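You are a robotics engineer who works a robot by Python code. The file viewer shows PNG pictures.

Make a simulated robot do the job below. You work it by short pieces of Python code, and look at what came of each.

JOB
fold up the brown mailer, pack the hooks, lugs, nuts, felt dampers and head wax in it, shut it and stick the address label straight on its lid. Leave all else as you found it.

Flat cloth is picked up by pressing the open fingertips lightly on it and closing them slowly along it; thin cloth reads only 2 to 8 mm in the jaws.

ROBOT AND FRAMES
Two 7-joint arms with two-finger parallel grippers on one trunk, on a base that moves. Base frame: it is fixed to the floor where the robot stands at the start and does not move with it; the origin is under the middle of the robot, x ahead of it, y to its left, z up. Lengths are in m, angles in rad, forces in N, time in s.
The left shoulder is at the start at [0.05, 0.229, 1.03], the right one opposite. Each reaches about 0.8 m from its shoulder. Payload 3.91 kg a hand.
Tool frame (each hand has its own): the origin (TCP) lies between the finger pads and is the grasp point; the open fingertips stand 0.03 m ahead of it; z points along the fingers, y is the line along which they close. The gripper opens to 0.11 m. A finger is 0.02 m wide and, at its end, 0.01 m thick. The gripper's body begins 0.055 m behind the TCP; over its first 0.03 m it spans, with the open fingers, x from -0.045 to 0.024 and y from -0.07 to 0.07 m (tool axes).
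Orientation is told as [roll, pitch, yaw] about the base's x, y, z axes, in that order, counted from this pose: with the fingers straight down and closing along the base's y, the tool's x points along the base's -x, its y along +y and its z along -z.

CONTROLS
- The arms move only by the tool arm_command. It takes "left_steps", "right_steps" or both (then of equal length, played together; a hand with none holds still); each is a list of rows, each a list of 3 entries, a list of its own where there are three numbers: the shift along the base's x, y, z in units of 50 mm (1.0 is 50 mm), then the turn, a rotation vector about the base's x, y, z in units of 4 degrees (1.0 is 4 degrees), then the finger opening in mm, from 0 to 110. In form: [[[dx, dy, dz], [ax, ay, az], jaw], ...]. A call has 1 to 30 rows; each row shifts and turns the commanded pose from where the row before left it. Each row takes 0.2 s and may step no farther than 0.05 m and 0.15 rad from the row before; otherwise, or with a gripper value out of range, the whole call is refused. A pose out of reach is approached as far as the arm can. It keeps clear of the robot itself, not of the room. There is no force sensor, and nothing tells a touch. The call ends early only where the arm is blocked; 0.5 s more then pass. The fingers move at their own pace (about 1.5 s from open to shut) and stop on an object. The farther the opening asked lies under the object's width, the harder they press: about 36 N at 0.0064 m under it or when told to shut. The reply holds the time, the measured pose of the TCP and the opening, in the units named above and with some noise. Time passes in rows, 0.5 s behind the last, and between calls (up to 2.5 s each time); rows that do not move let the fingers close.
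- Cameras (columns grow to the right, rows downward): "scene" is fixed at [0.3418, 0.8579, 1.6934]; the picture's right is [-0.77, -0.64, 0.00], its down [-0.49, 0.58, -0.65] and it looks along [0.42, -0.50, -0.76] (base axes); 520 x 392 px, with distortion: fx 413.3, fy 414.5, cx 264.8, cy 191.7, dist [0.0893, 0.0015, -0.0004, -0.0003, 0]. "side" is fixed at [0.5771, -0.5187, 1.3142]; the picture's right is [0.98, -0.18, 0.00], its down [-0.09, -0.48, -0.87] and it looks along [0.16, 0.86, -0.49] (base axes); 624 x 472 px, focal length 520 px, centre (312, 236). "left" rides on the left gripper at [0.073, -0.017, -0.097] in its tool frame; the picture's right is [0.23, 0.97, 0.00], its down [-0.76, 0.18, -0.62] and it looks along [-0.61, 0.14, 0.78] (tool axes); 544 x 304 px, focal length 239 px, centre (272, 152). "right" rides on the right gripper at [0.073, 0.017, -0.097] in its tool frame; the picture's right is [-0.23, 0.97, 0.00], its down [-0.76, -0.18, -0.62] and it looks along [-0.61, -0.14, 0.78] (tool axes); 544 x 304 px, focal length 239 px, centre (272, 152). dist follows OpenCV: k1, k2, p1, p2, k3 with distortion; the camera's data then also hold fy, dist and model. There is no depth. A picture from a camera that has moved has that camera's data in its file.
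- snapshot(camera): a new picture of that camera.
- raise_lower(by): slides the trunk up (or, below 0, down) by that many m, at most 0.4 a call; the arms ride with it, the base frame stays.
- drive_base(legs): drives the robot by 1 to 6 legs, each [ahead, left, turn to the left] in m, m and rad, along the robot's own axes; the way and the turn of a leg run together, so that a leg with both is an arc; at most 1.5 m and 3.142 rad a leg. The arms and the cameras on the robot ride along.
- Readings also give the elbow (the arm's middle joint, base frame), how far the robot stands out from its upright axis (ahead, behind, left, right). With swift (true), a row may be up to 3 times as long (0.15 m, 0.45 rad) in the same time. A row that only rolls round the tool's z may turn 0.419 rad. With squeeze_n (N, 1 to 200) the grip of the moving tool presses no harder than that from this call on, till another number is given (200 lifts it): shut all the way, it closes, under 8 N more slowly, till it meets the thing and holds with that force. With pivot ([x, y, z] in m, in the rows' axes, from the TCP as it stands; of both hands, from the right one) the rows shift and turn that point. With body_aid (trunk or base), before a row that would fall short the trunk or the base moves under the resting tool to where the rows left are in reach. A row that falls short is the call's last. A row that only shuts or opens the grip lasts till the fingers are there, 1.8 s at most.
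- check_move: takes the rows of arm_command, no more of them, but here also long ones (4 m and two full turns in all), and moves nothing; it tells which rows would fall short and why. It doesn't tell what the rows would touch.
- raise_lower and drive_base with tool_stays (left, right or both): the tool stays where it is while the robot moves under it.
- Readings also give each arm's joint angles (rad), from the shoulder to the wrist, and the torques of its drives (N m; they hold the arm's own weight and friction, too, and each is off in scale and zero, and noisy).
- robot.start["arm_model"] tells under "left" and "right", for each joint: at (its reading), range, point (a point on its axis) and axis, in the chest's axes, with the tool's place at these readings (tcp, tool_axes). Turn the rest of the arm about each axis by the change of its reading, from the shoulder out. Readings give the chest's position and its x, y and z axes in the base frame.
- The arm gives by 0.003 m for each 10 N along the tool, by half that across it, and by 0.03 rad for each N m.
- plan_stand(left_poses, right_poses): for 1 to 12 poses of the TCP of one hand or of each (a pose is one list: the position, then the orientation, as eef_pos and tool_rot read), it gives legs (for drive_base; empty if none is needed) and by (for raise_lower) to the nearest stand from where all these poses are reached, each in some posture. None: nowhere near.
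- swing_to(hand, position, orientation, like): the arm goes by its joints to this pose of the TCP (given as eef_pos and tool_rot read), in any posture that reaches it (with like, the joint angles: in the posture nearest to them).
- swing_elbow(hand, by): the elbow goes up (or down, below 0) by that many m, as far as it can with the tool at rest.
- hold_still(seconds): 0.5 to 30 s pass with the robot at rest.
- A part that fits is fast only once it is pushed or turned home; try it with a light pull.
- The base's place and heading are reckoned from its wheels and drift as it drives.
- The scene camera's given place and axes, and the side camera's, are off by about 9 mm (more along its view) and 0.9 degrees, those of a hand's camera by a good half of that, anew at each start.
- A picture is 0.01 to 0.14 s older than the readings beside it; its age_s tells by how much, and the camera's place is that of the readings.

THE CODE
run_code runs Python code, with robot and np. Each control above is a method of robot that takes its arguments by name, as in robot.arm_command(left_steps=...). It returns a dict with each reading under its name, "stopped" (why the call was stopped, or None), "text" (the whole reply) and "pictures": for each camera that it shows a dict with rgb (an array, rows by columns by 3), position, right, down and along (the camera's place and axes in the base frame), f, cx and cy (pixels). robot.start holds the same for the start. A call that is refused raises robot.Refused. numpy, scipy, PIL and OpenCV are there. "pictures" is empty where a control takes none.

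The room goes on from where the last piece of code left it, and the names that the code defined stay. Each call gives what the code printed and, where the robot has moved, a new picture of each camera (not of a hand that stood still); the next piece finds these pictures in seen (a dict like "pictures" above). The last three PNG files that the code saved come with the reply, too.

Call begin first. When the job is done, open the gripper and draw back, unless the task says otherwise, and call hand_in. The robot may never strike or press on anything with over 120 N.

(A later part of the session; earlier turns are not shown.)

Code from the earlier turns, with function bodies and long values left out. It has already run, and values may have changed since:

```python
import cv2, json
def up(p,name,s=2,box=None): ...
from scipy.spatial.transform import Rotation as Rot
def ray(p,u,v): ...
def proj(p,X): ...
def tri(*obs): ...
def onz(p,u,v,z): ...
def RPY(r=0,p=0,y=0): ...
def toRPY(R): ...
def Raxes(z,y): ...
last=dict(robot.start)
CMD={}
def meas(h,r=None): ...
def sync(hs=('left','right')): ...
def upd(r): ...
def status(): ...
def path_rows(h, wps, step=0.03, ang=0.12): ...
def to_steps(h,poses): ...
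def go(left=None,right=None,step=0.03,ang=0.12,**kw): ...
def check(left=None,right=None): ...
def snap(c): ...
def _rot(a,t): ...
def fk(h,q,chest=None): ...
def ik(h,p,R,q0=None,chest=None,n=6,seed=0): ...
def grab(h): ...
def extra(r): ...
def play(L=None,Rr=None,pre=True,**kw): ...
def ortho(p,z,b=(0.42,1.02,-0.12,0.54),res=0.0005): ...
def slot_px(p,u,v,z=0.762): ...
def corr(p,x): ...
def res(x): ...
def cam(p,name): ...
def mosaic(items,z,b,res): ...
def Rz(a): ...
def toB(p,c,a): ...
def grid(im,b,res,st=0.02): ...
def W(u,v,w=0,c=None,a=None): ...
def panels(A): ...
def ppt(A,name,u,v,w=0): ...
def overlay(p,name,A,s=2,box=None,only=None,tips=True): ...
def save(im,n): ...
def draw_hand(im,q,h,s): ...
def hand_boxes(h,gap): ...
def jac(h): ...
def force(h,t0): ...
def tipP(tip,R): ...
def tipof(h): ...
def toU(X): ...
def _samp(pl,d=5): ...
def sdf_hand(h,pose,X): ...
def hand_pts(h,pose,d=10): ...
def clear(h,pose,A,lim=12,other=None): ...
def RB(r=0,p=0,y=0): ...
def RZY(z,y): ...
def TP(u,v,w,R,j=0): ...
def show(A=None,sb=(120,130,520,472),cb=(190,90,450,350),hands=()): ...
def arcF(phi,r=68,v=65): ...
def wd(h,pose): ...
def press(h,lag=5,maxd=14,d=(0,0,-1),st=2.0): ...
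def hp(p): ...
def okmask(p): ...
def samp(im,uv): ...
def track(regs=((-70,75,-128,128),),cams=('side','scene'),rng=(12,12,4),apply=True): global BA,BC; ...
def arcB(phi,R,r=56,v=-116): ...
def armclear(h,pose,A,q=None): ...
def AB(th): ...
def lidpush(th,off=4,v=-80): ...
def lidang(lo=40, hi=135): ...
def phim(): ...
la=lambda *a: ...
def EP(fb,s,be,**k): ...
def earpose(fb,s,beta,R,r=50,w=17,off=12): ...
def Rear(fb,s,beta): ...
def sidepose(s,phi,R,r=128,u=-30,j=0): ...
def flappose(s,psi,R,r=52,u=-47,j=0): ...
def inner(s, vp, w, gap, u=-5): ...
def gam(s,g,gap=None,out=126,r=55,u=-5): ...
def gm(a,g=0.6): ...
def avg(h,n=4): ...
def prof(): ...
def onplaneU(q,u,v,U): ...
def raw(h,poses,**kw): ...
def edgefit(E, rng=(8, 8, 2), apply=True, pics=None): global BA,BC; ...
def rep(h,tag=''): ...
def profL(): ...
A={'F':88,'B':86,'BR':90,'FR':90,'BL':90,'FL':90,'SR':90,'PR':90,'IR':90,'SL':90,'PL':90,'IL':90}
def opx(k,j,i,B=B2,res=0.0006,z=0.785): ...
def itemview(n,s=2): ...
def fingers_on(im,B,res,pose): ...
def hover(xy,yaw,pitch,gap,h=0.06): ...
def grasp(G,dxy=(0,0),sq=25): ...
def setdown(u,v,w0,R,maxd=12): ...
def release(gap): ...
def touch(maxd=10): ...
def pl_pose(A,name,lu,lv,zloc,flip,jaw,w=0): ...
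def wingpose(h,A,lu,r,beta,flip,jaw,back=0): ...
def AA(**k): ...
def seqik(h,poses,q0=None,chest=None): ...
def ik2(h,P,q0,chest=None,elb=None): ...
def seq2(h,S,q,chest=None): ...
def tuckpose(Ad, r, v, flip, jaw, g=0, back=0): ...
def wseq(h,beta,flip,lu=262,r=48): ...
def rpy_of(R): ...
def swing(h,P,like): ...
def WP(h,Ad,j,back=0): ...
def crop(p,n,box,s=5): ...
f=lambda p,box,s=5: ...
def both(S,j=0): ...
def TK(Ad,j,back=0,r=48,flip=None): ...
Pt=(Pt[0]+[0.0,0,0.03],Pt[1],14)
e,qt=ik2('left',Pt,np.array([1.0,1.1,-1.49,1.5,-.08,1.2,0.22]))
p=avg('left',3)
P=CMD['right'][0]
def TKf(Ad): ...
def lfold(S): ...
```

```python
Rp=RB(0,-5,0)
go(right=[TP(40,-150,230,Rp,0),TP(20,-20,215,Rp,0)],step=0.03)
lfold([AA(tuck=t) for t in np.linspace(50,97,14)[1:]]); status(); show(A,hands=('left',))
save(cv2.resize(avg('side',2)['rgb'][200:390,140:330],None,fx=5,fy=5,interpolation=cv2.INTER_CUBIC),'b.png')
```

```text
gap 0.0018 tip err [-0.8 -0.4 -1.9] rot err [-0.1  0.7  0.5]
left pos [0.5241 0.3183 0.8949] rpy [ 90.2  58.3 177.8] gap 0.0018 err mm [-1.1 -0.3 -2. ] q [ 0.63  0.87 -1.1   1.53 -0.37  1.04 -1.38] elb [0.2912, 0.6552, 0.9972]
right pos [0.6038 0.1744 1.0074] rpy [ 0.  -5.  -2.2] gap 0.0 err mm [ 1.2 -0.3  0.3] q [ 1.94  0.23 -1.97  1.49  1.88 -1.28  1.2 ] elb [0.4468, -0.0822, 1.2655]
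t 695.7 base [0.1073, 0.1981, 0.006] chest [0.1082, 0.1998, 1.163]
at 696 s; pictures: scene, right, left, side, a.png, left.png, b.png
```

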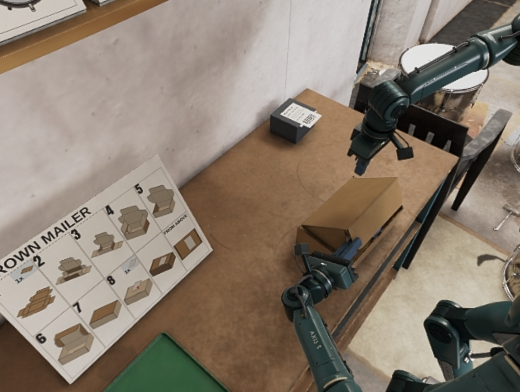

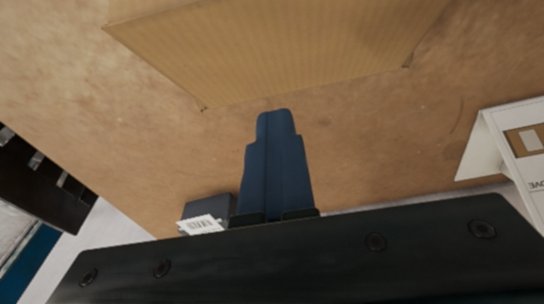

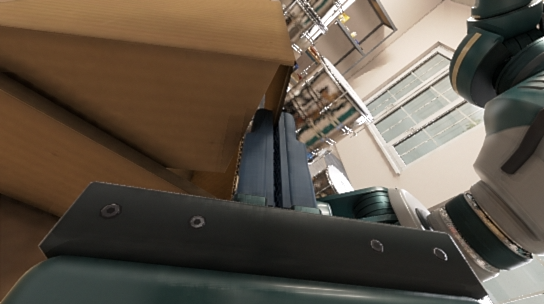

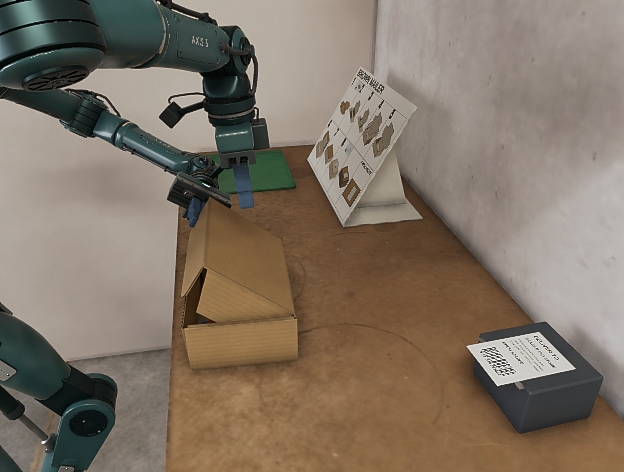

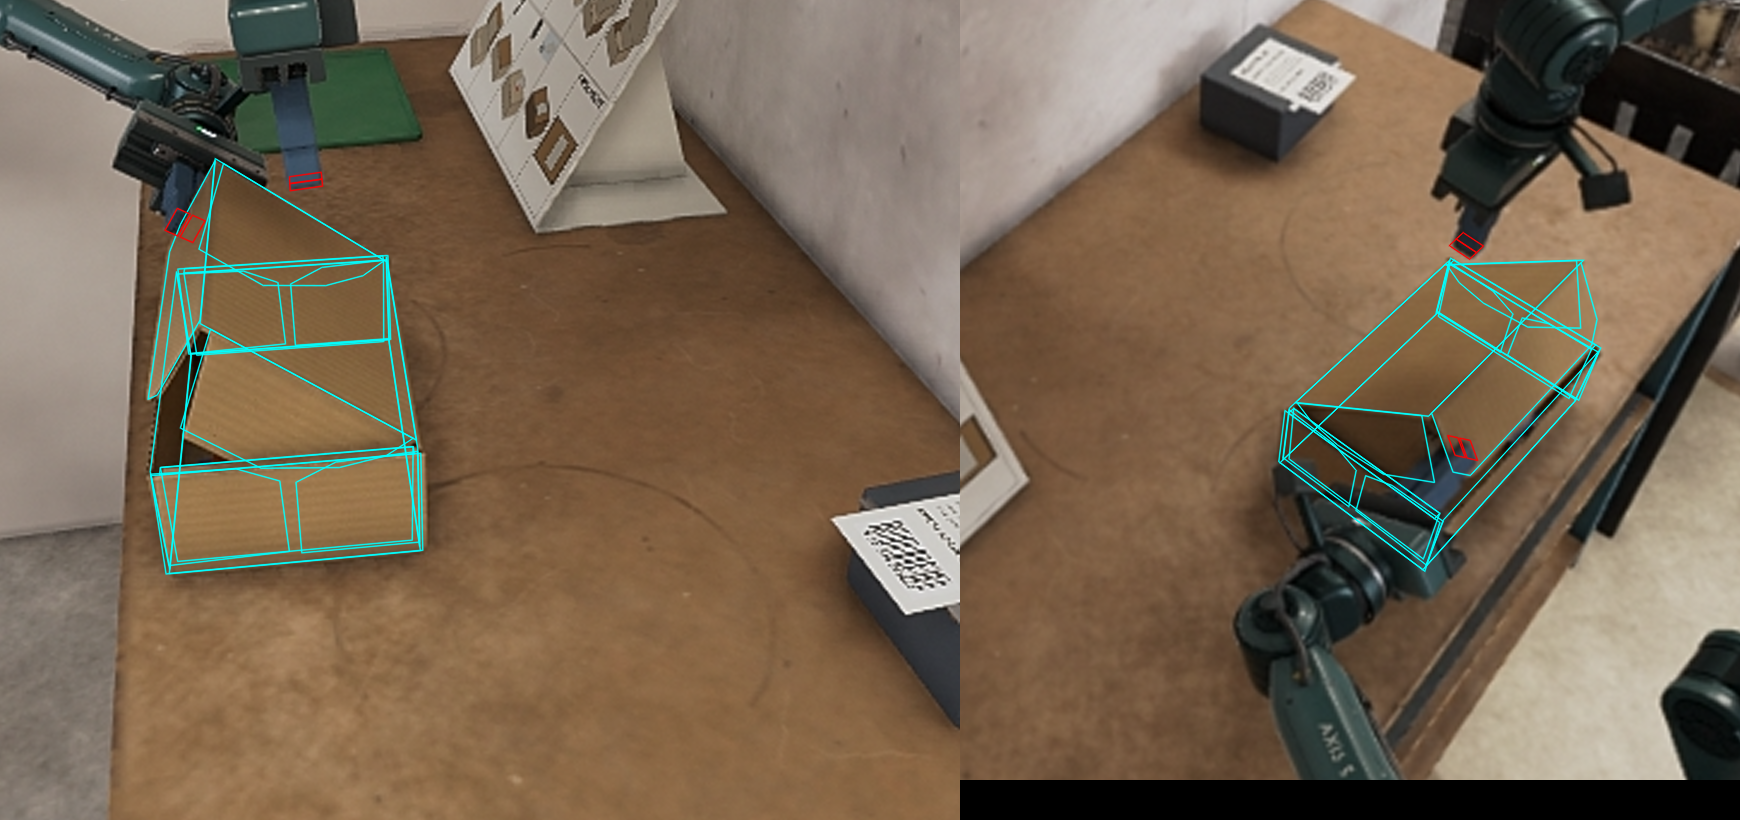

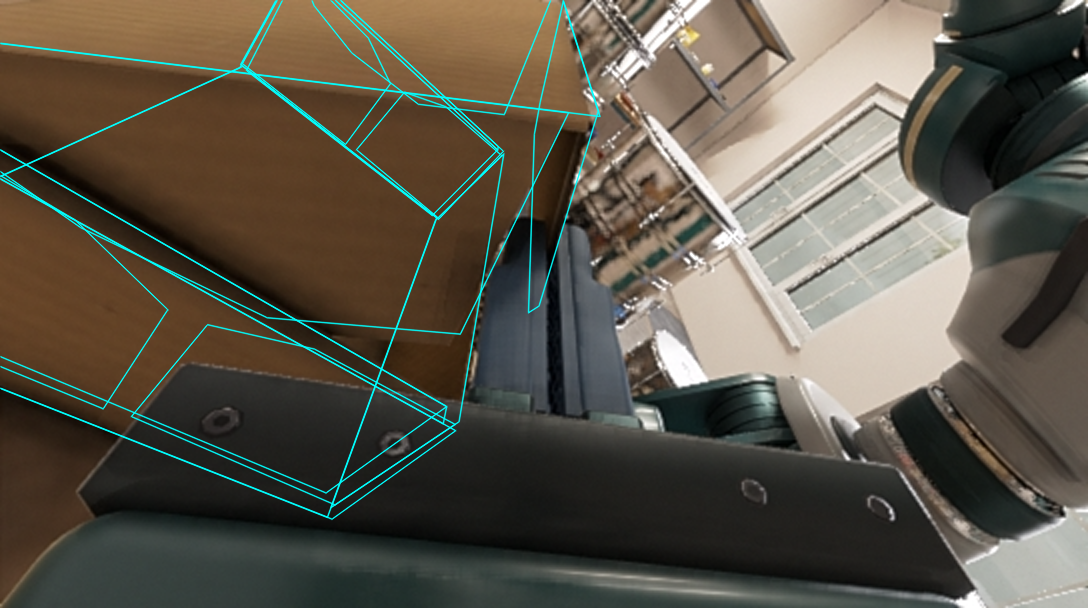

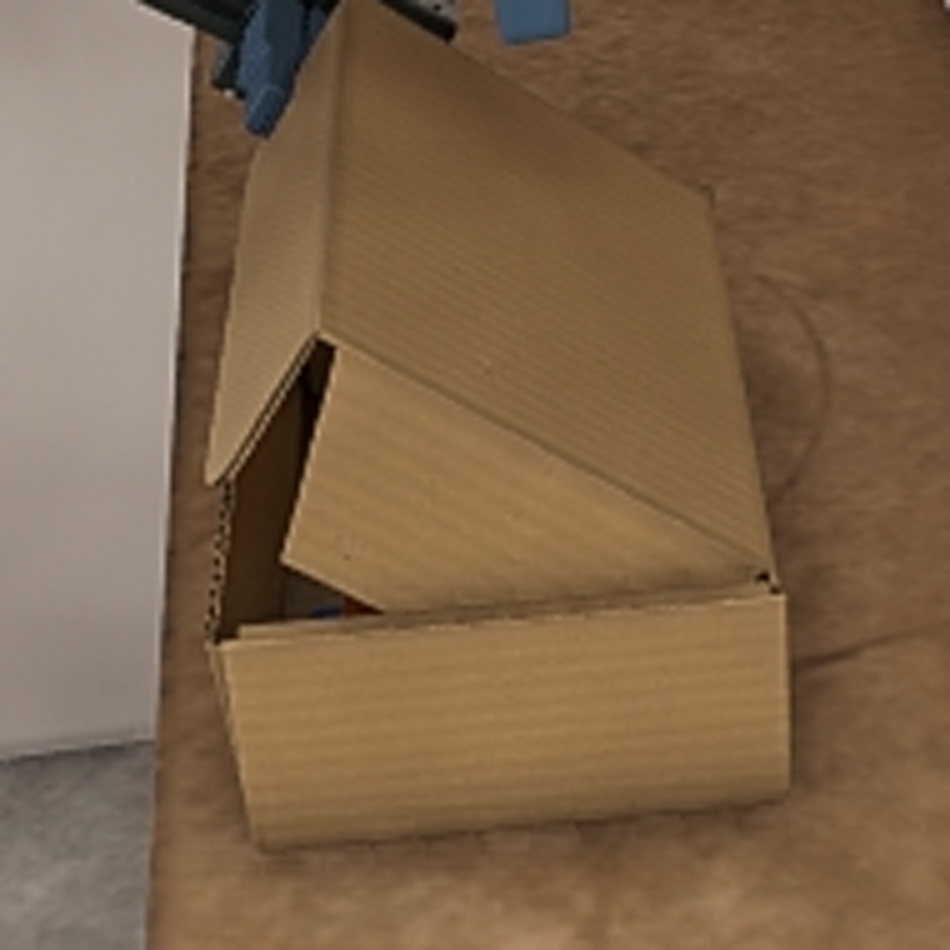

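```python
lfold([AA(tuck=99,lid=53),AA(tuck=101,lid=54)]+[AA(tuck=101,lid=f) for f in (56,58,59.5,60.5)])
def zs():
    p=avg('side',3); a=cv2.resize(p['rgb'][235:345,165:235],None,fx=9,fy=9,interpolation=cv2.INTER_CUBIC)
    o=overlay(p,'side',A,9,(165,235,235,345),only=('tuck','F','lid','WR'),tips=False)
    s=cv2.resize(avg('scene',3)['rgb'][185:295,335:410],None,fx=9,fy=9,interpolation=cv2.INTER_CUBIC)
    save(np.hstack([a,o,s]),'b.png')
zs(); print(ppt(A,'tuck',386,0),ppt(A,'F',-157,0))
```

```text
gap 0.0018 tip err [ 1.2 -1.1 -1.6] rot err [-0.2  0.2  0.3]
[-79.4505   0.      84.9035] [-81.7222   0.      77.9525]
at 697 s; pictures: scene, left, side, b.png
```

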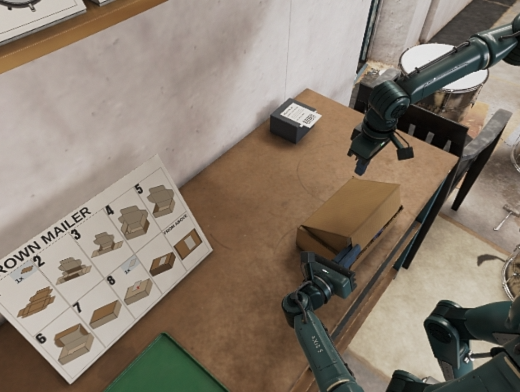

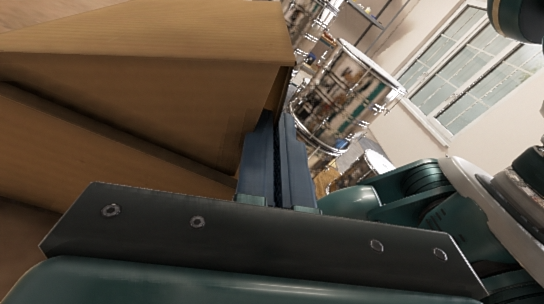

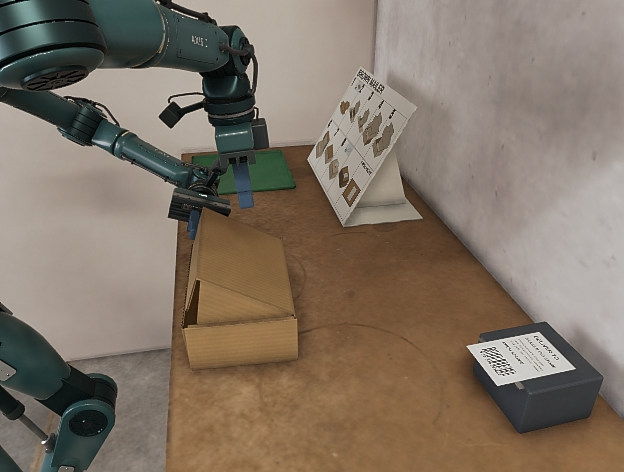

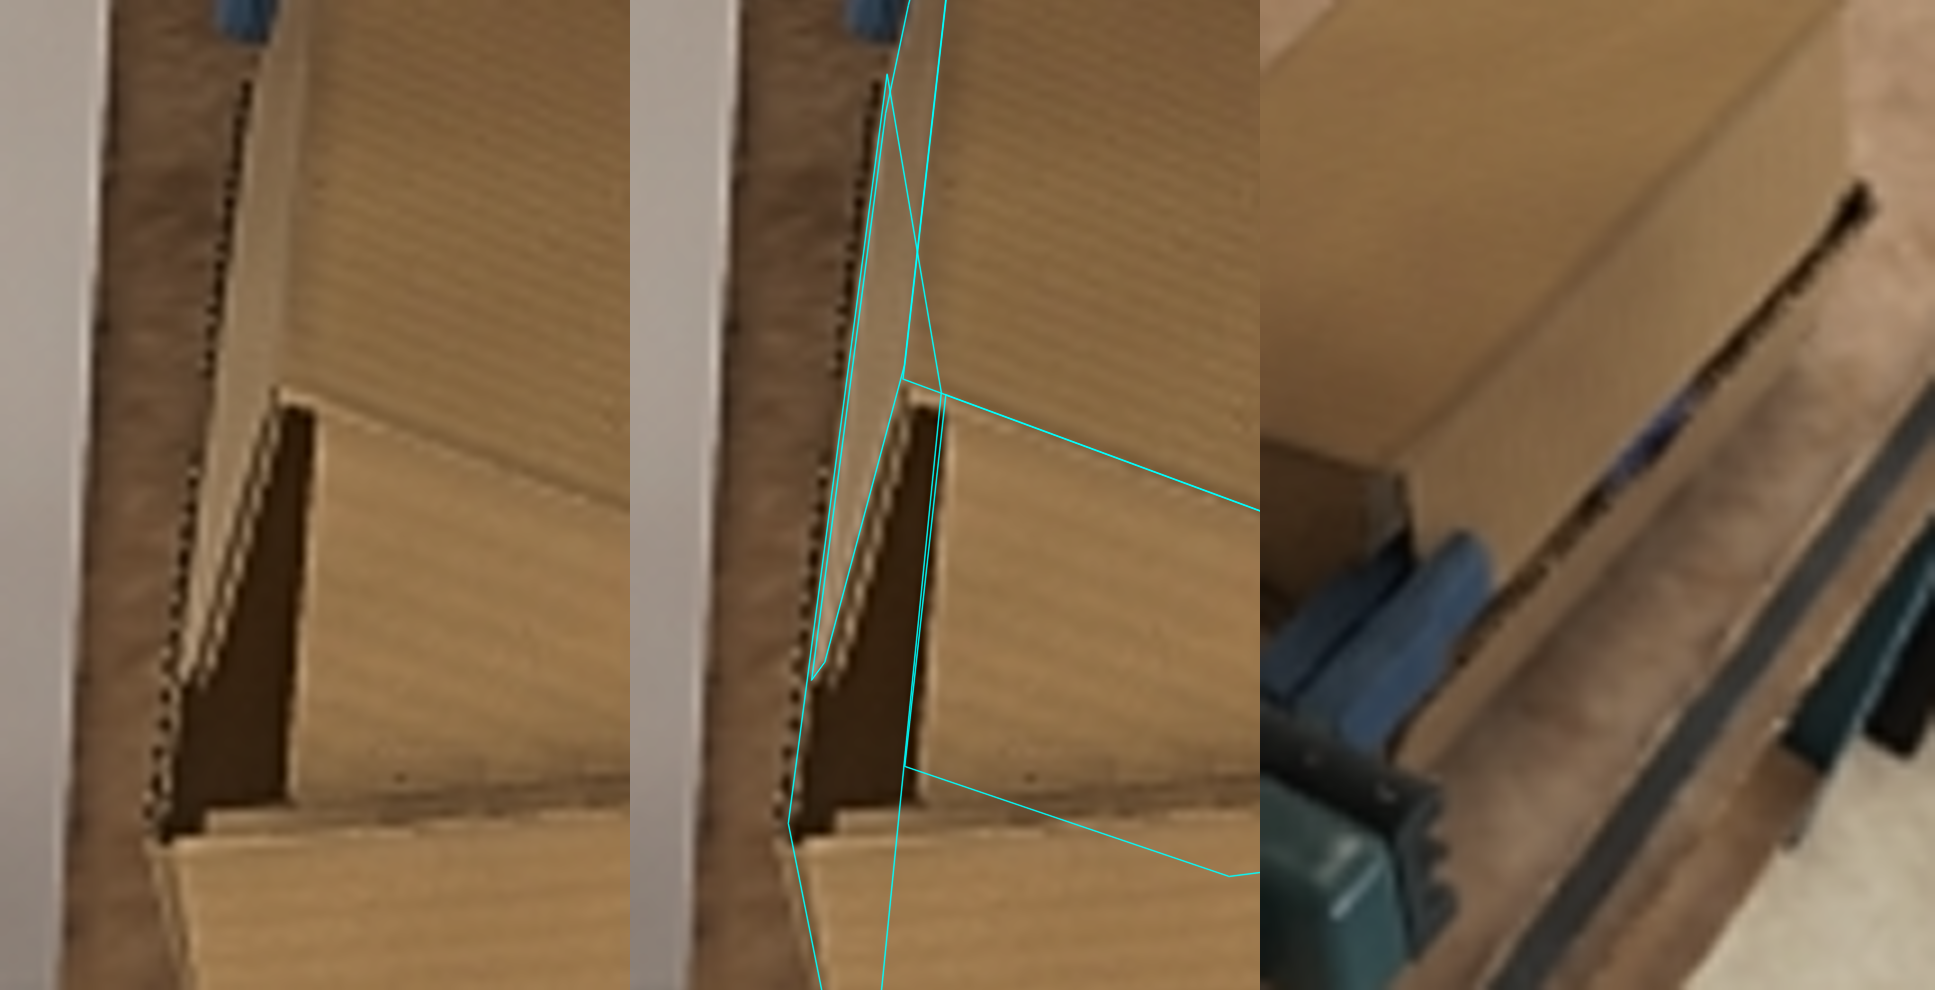

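```python
lfold([AA(tuck=102,lid=f) for f in (61,62,63,64,65,66)]); zs()
print(ppt(A,'tuck',386,0), clear('left',tuple(CMD['left']),A,lim=6))
```

```text
gap 0.0018 tip err [ 0.3  0.1 -1.4] rot err [-0.2  0.5  0.1]
[-78.0282   0.      69.4579] ['tuck:f+ -0', 'WL:f- 1', 'SL:F- 4', 'PL:F- 4', 'IL:F- 4']
at 699 s; pictures: scene, left, side, b.png
```

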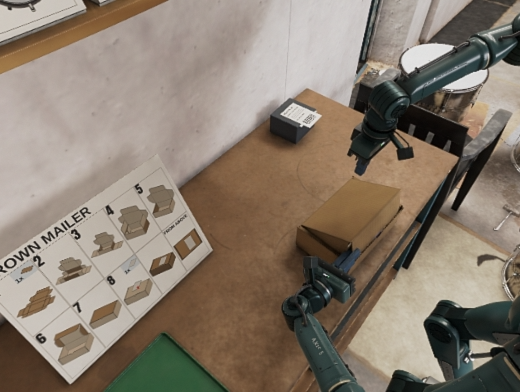

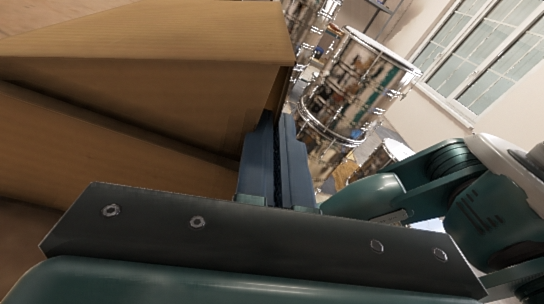

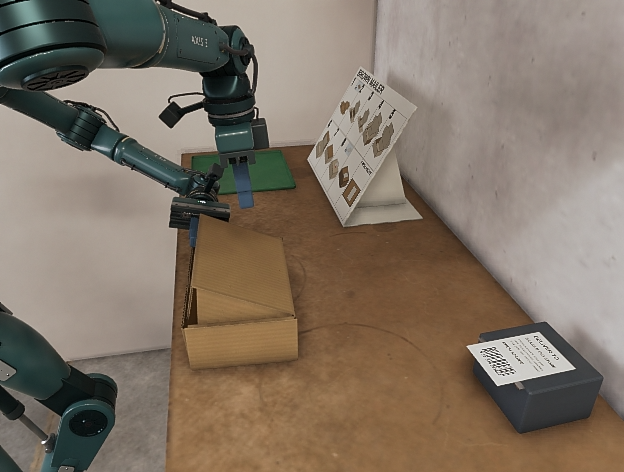

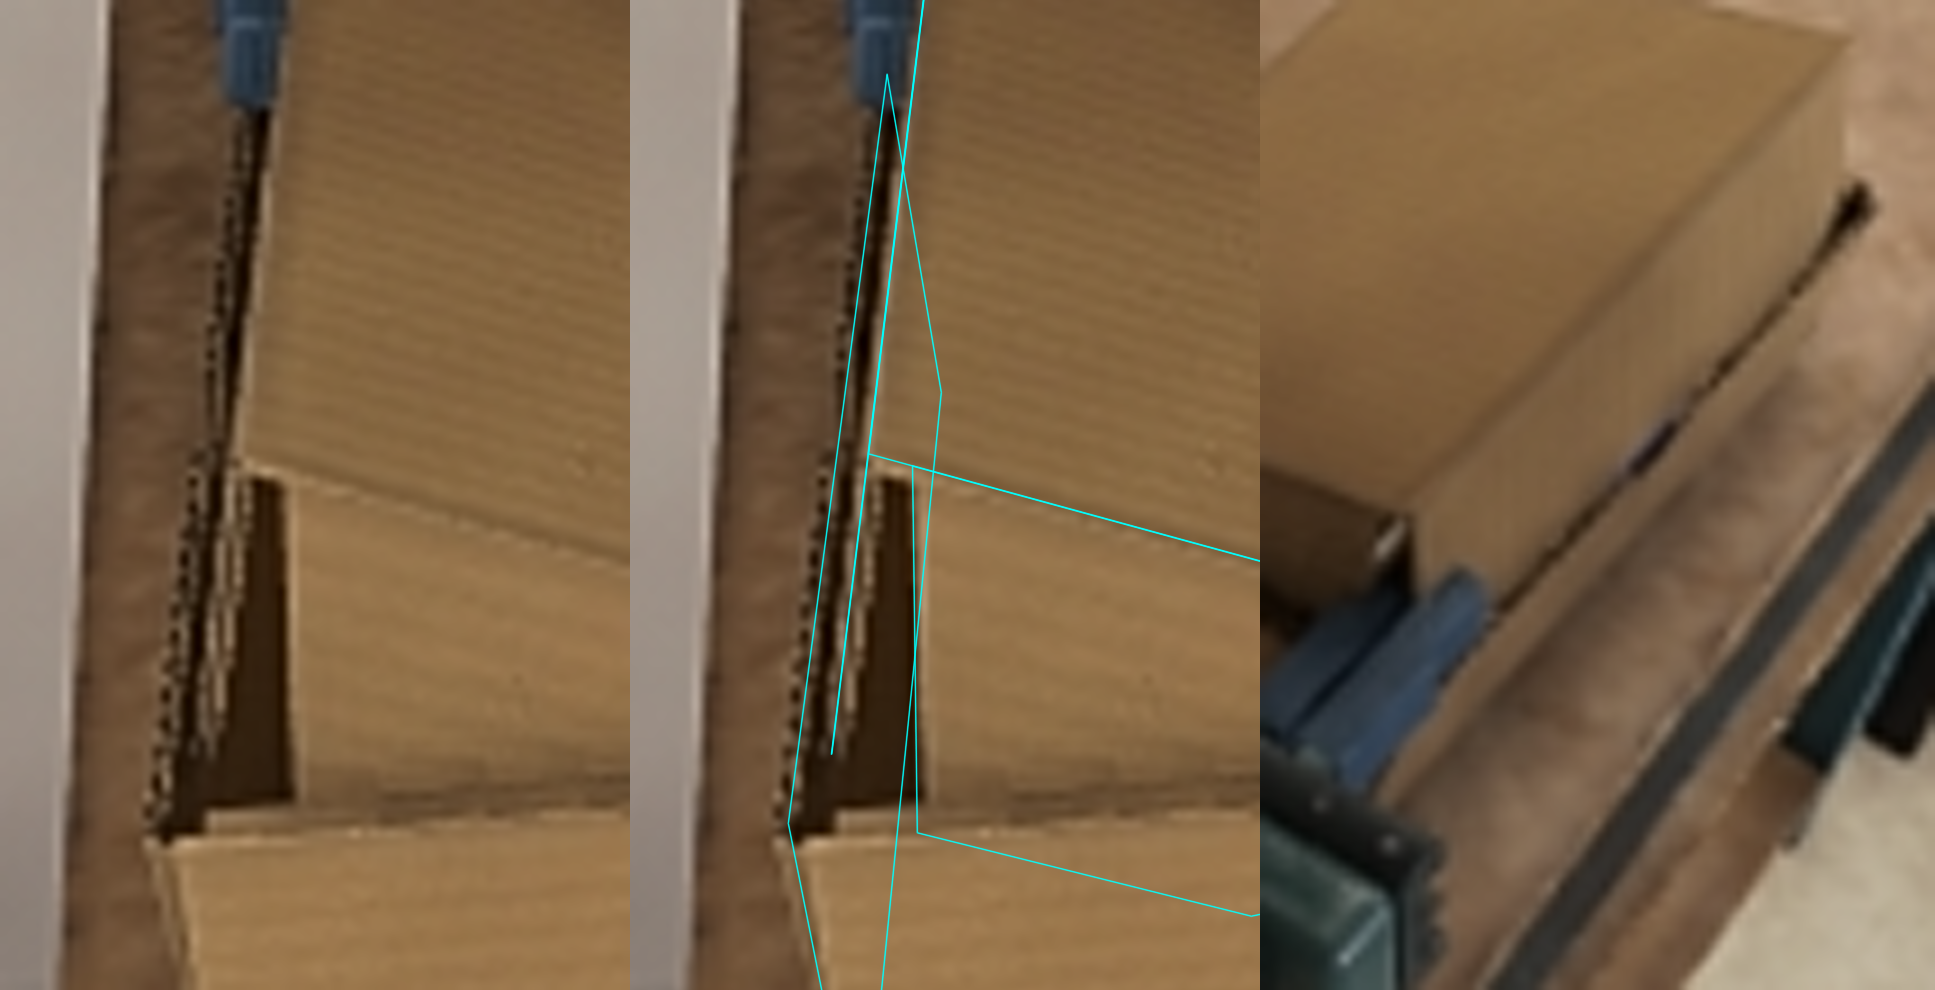

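```python
def LP(Ad,dz=0,lu=285,v=-10):
    c=ppt(Ad,'lid',lu,v,-1.4); return TP(c[0]+10,c[1],c[2]+0.9+dz,Rp,0)
go(right=[LP(A,25)],step=0.025); go(right=[LP(A,4)],step=0.007)
t0=np.array(last['right_joint torques'])
for dz in (2,0.5,-1,-2.5,-4):
    go(right=[LP(A,dz)]); e=(meas('right')[0]-CMD['right'][0])[2]*1000; F=force('right',t0); print(dz,toU(tipof('right')).round(1),'lag %.1f'%e,F.round(1))
    if F[2]<-2.5: break
DZ=dz
```

```text
2 [-26.6  -7.8 136.2] lag 1.2 [-0.5 -0.9  0.3]
0.5 [-26.6  -8.4 133.9] lag 0.4 [-0.6 -0.4  0.6]
-1 [-27.4  -8.6 132.1] lag 0.1 [-1.1 -0.6  0.1]
-2.5 [-27.4  -8.6 132. ] lag 1.5 [-0.6  0.2 -2.3]
-4 [-26.8  -9.1 131.5] lag 2.5 [ 0.1 -2.1 -2.3]
at 703 s; pictures: scene, right, side
```

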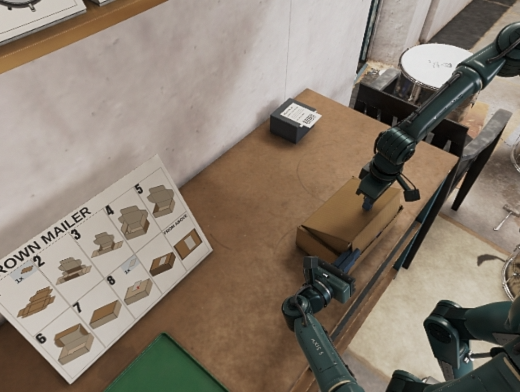

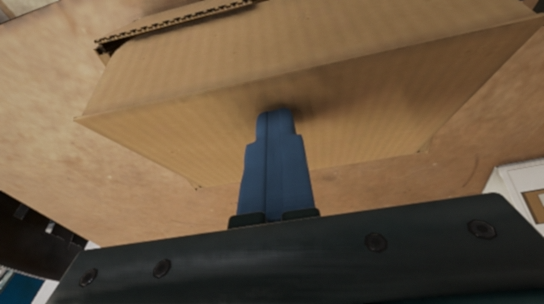

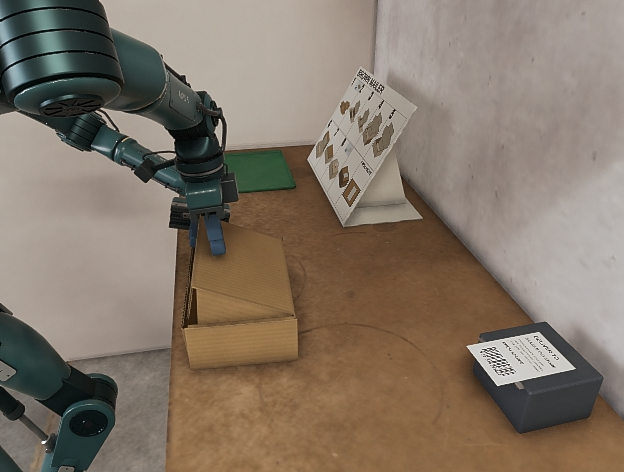

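```python
lfold([AA(tuck=100.5),AA(tuck=99)])
go(left=[(None,None,7)]*3); print(last['left_finger_gap'])
go(left=[TK(A,7,back=40,r=46)],step=0.005); go(left=[TK(A,7,back=110,r=46)],step=0.025)
zs(); status()
```

```text
gap 0.0018 tip err [ 0.3  0.3 -2.5] rot err [-0.2 -0.1  0.2]
0.0075
left pos [0.5199 0.4271 0.8587] rpy [ 90.6  75.1 178.1] gap 0.0075 err mm [-2.9  2.2 -0.9] q [ 0.54  0.93 -0.98  1.26 -0.37  1.38 -1.77] elb [0.2662, 0.6651, 0.9967]
right pos [0.5561 0.1885 0.9213] rpy [ 0.2 -5.  -2.3] gap 0.0 err mm [0.4 1.5 0.2] q [ 1.86  0.19 -2.08  1.66  1.75 -1.09  1.42] elb [0.4534, -0.0705, 1.2395]
t 708.3 base [0.1073, 0.1981, 0.006] chest [0.1087, 0.1982, 1.1629]
at 708 s; pictures: scene, left, side, b.png
```

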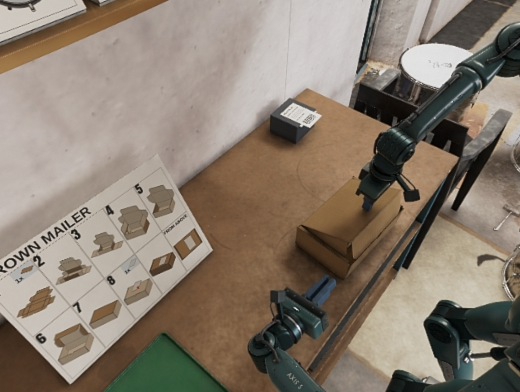

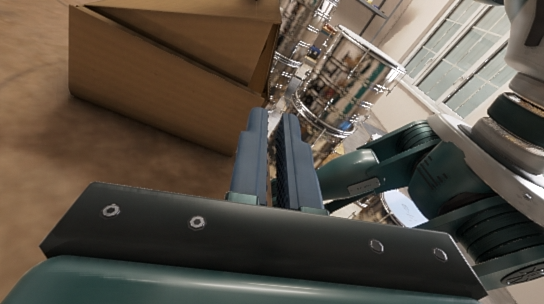

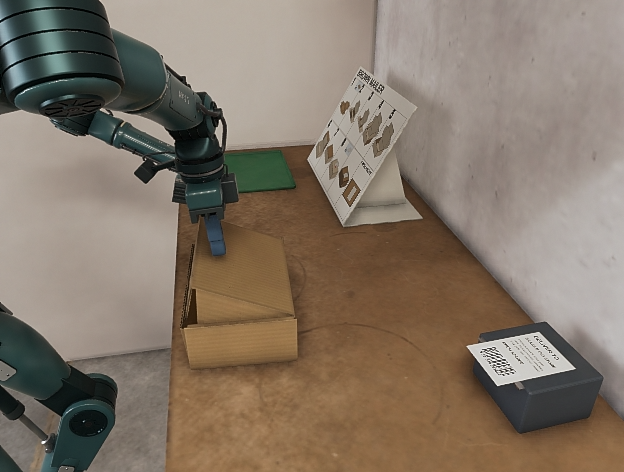

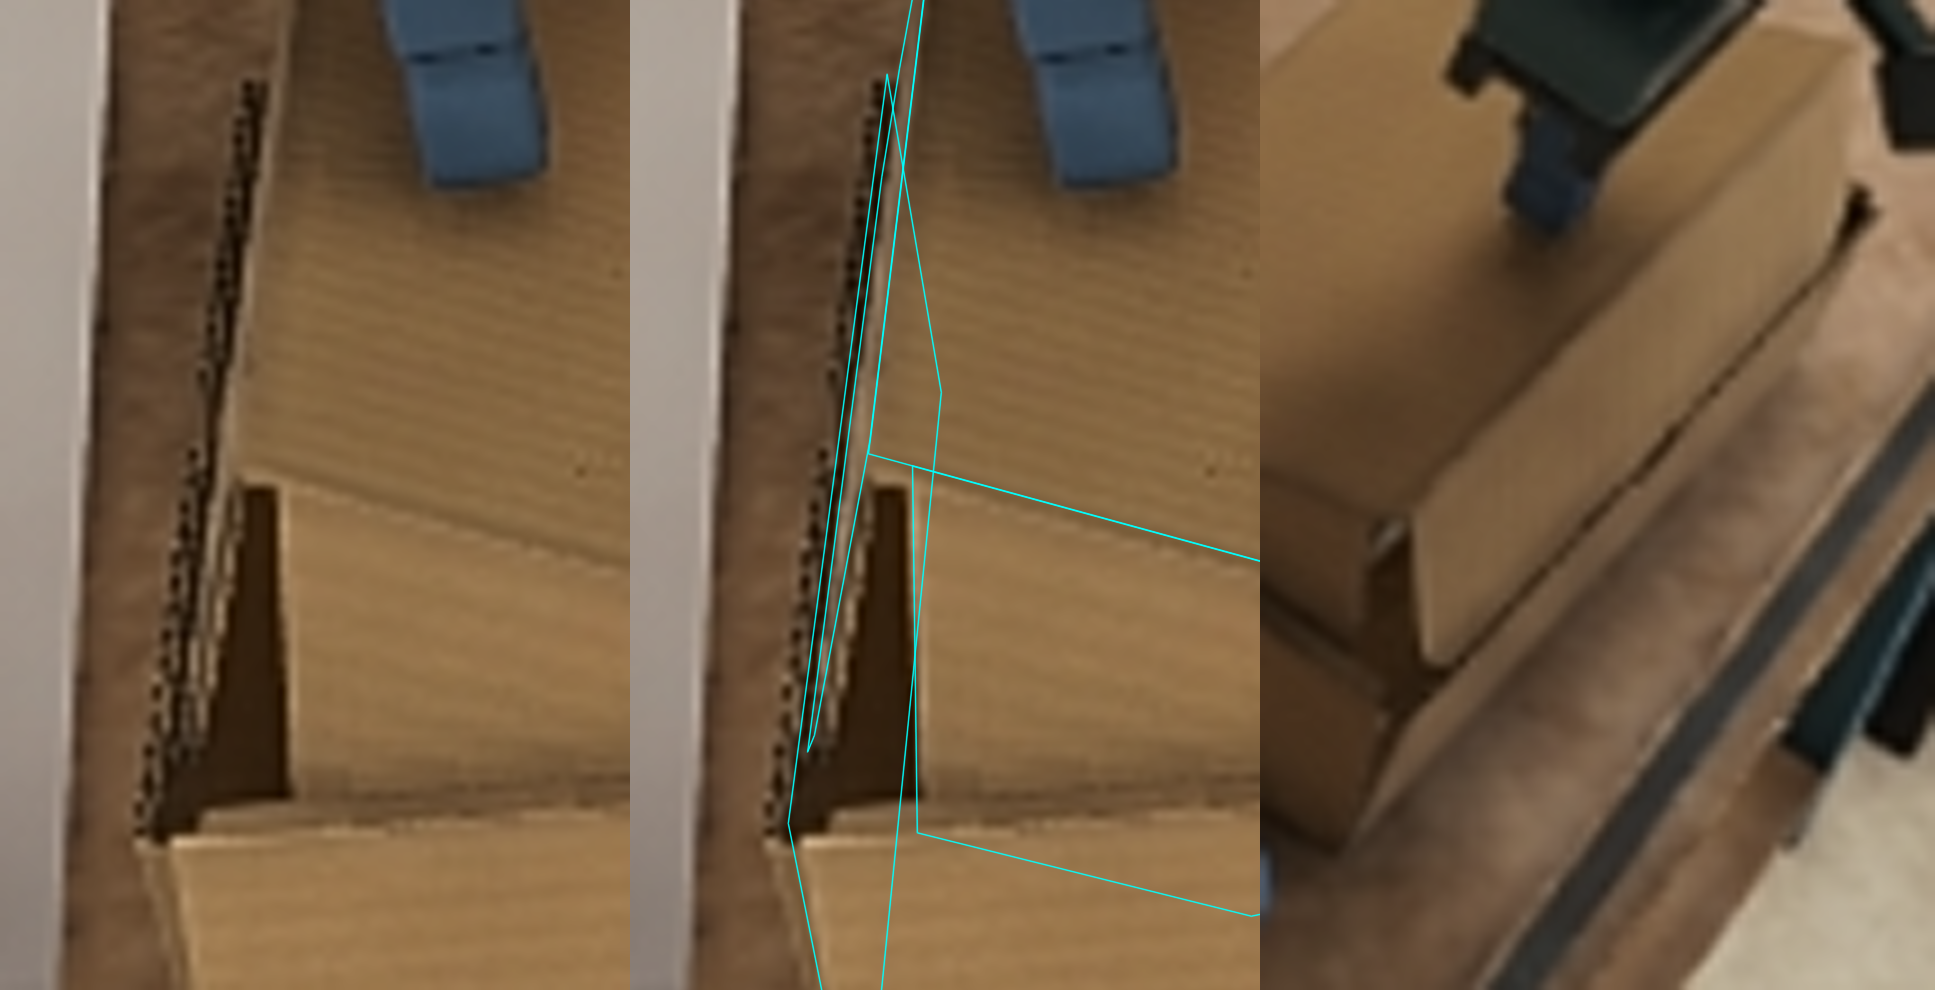

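```python
def lidto(fs,dz=-3):
    for f in fs:
        a=AA(lid=f); go(right=[LP(a,dz)],step=0.004); A['lid']=f
        e=(meas('right')[0]-CMD['right'][0])*1000; print(f,toU(tipof('right')).round(1),'err',e.round(1),force('right',t0).round(1))
        if e[2]>6: print('lag'); break
lidto([70,74,78,81]); zs()
```

```text
70 [-30.   -9.  122.9] err [0.8 0.9 1.1] [-1.4 -2.9 -2. ]
74 [-33.2 -10.5 113.4] err [ 0.5 -0.7  0. ] [-3.2 -3.9  0.3]
78 [-35.3  -9.8 105.6] err [0.5 0.2 0.8] [-5.4 -2.1  0.6]
81 [-37.   -8.1  98.7] err [0.3 1.8 0.5] [-2.6  0.2 -1.2]
at 711 s; pictures: scene, right, side, b.png
```

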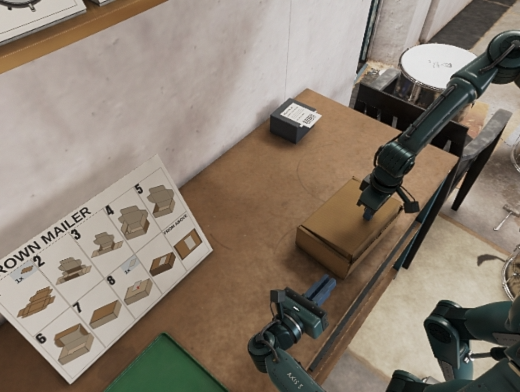

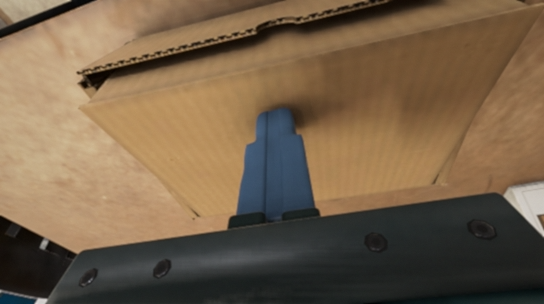

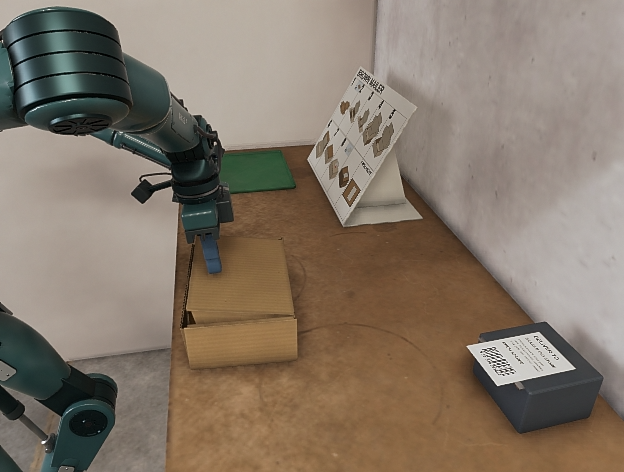

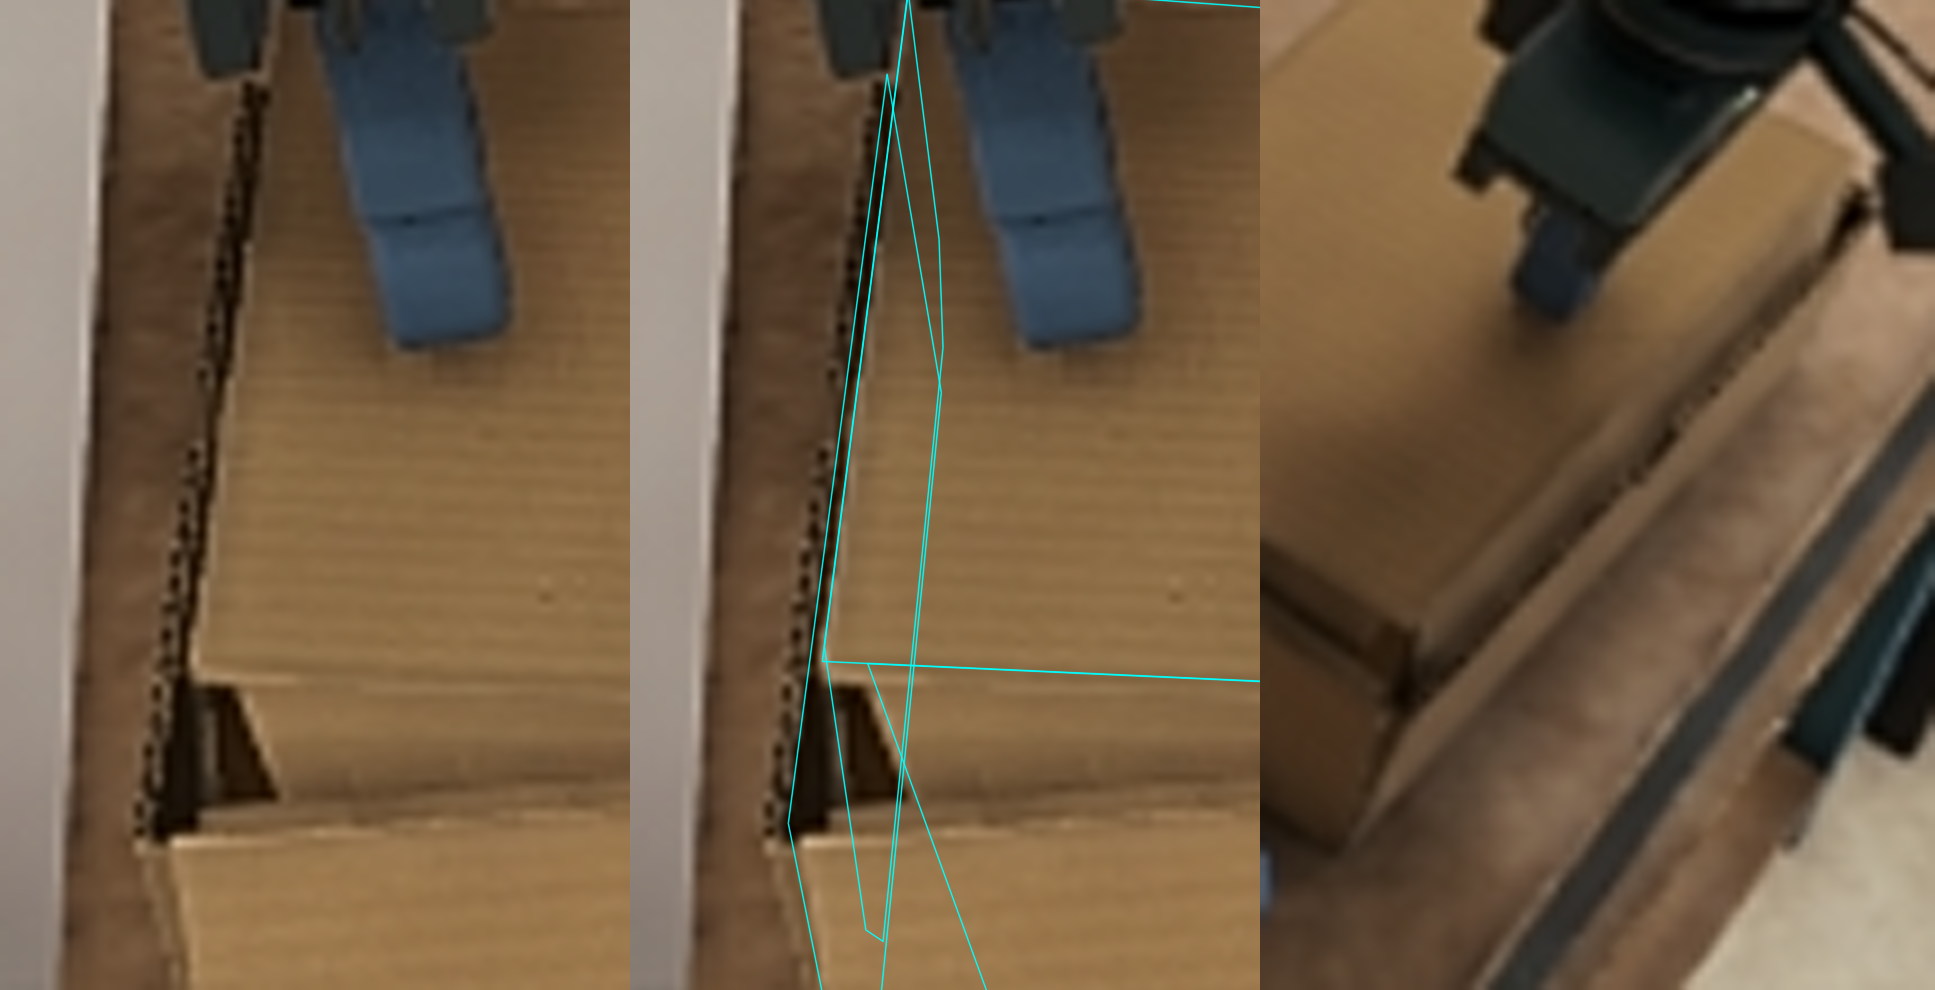

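```python
lidto([83,85,86.5,88,89,90,91,92]); zs()
```

```text
83 [-37.5  -9.   95.5] err [0.4 0.9 1.7] [-0.9 -1.1 -1. ]
85 [-39.   -9.1  90. ] err [-0.6  0.9  0.6] [-3.4 -2.  -1.5]
86.5 [-38.7  -9.1  87.6] err [-0.   0.9  1.5] [-1.9 -1.  -1.3]
88 [-39.   -9.2  83. ] err [-0.1  0.8  0.3] [-2.  -0.9 -0.8]
89 [-38.7  -9.2  82.9] err [0.2 0.7 2.4] [-0.5 -3.1 -0.5]
90 [-39.5  -9.5  79.2] err [-0.5  0.5  0.9] [-1.2 -1.3 -0.3]
91 [-38.6 -10.   77.1] err [0.4 0.1 1. ] [-1.6 -0.2 -0. ]
92 [-39.1  -9.8  76.3] err [-0.2  0.2  2.5] [-0.4  1.8 -2.8]
at 716 s; pictures: scene, right, side, b.png
```

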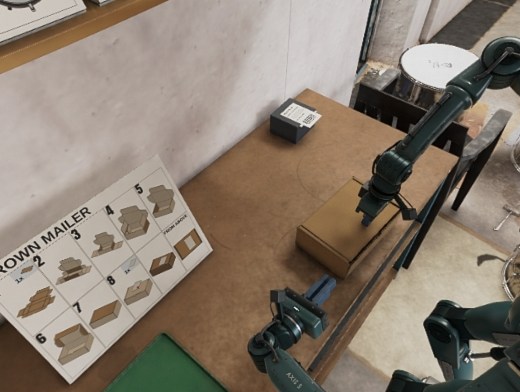

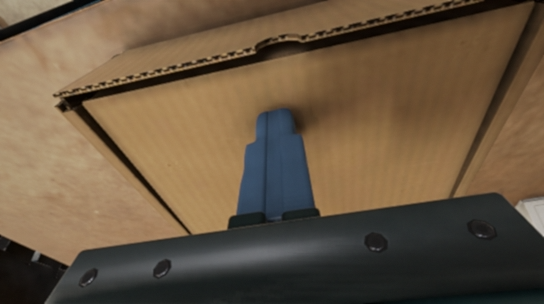

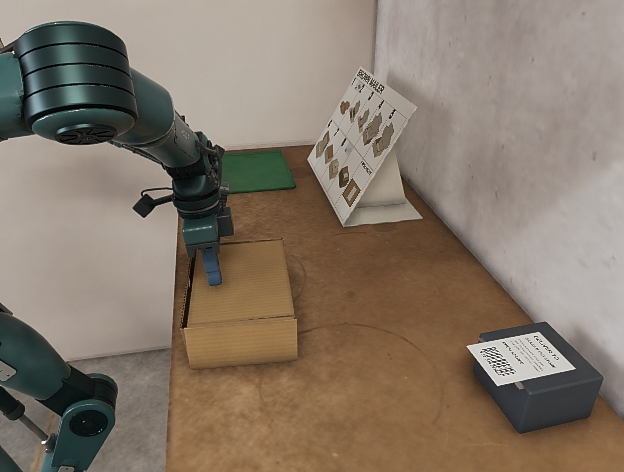

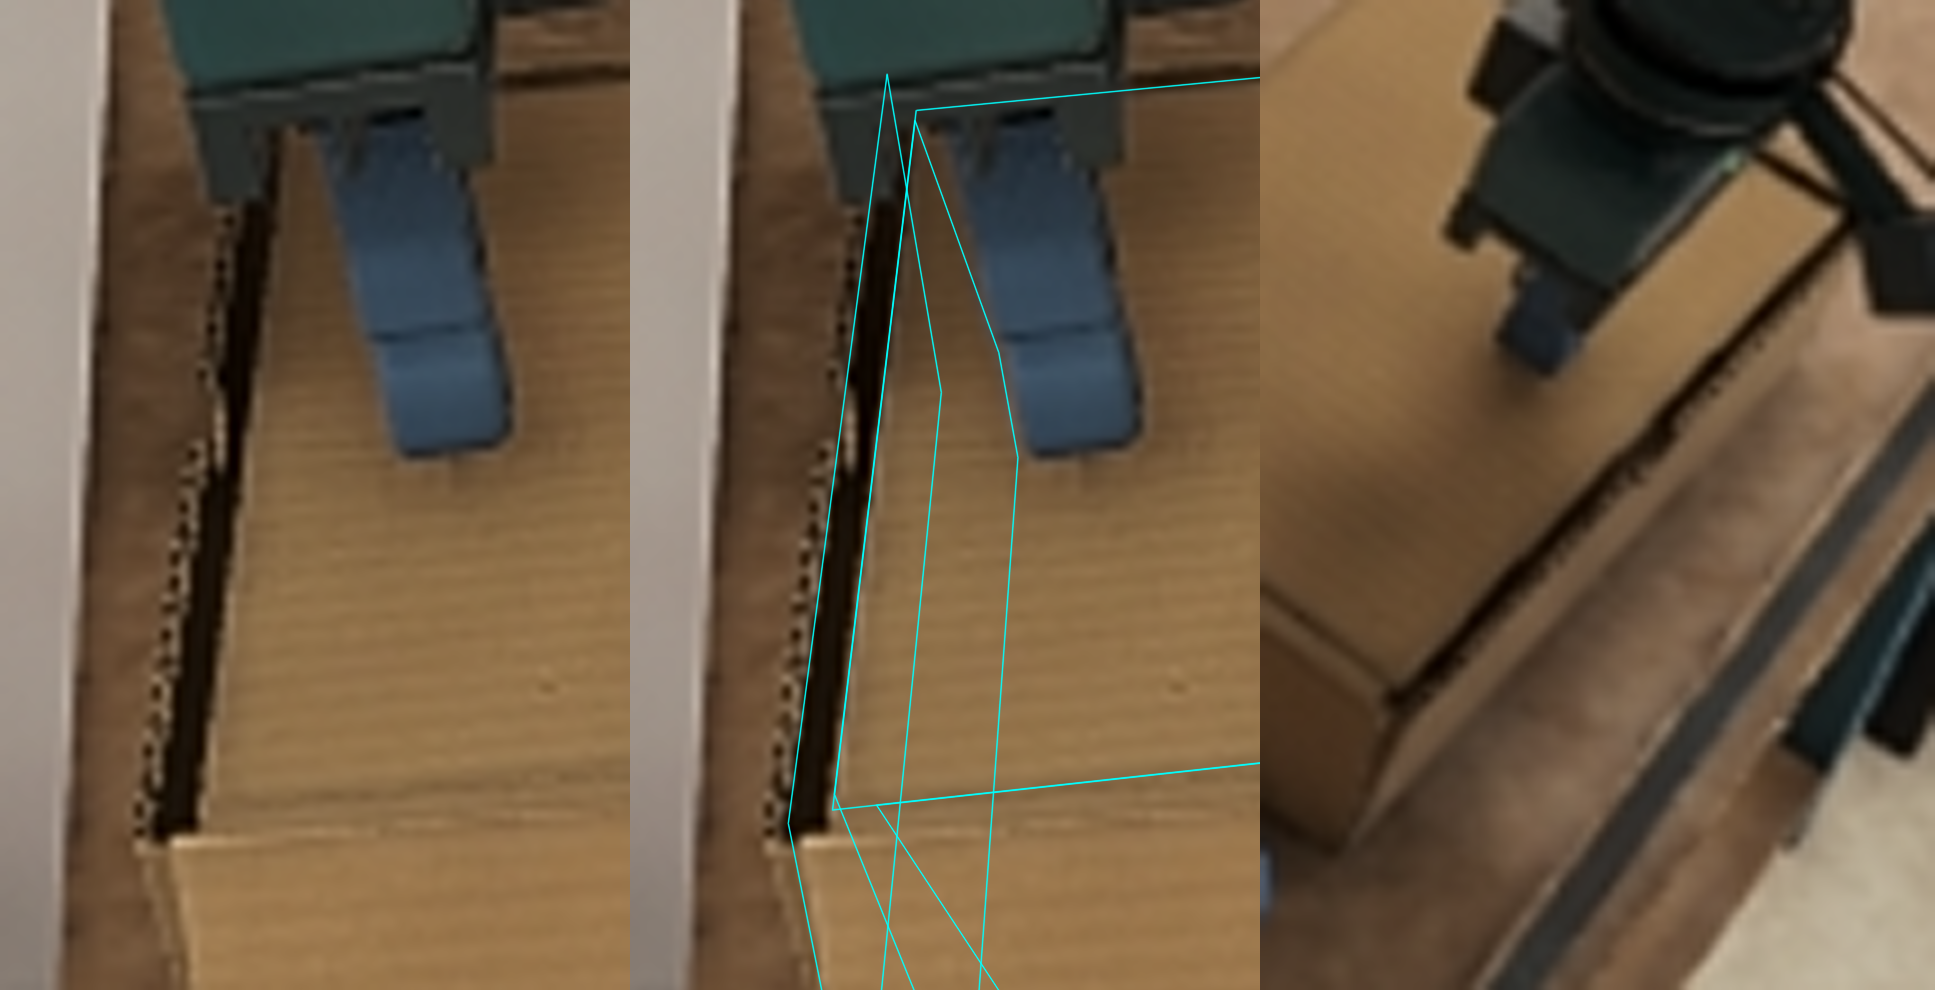

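```python
press('right',lag=5,maxd=6,st=1.5)
upd(robot.hold_still(seconds=6)); print(toU(tipof('right')).round(1))
go(right=[(CMD['right'][0]+[0,0,0.008],)],step=0.002); go(right=[(CMD['right'][0]+[0,0,0.025],)],step=0.005); go(right=[(CMD['right'][0]+[0,0,0.06],)],step=0.02)
upd(robot.hold_still(seconds=3)); A['lid']=90; A['tuck']=90; zs()
```

```text
right press: tip [-39.1  -9.9  76.2] lag 5.4 F [-0.8 -1.4 -5.8]
[-39.1  -9.8  76.1]
at 730 s; pictures: scene, right, side, b.png
```

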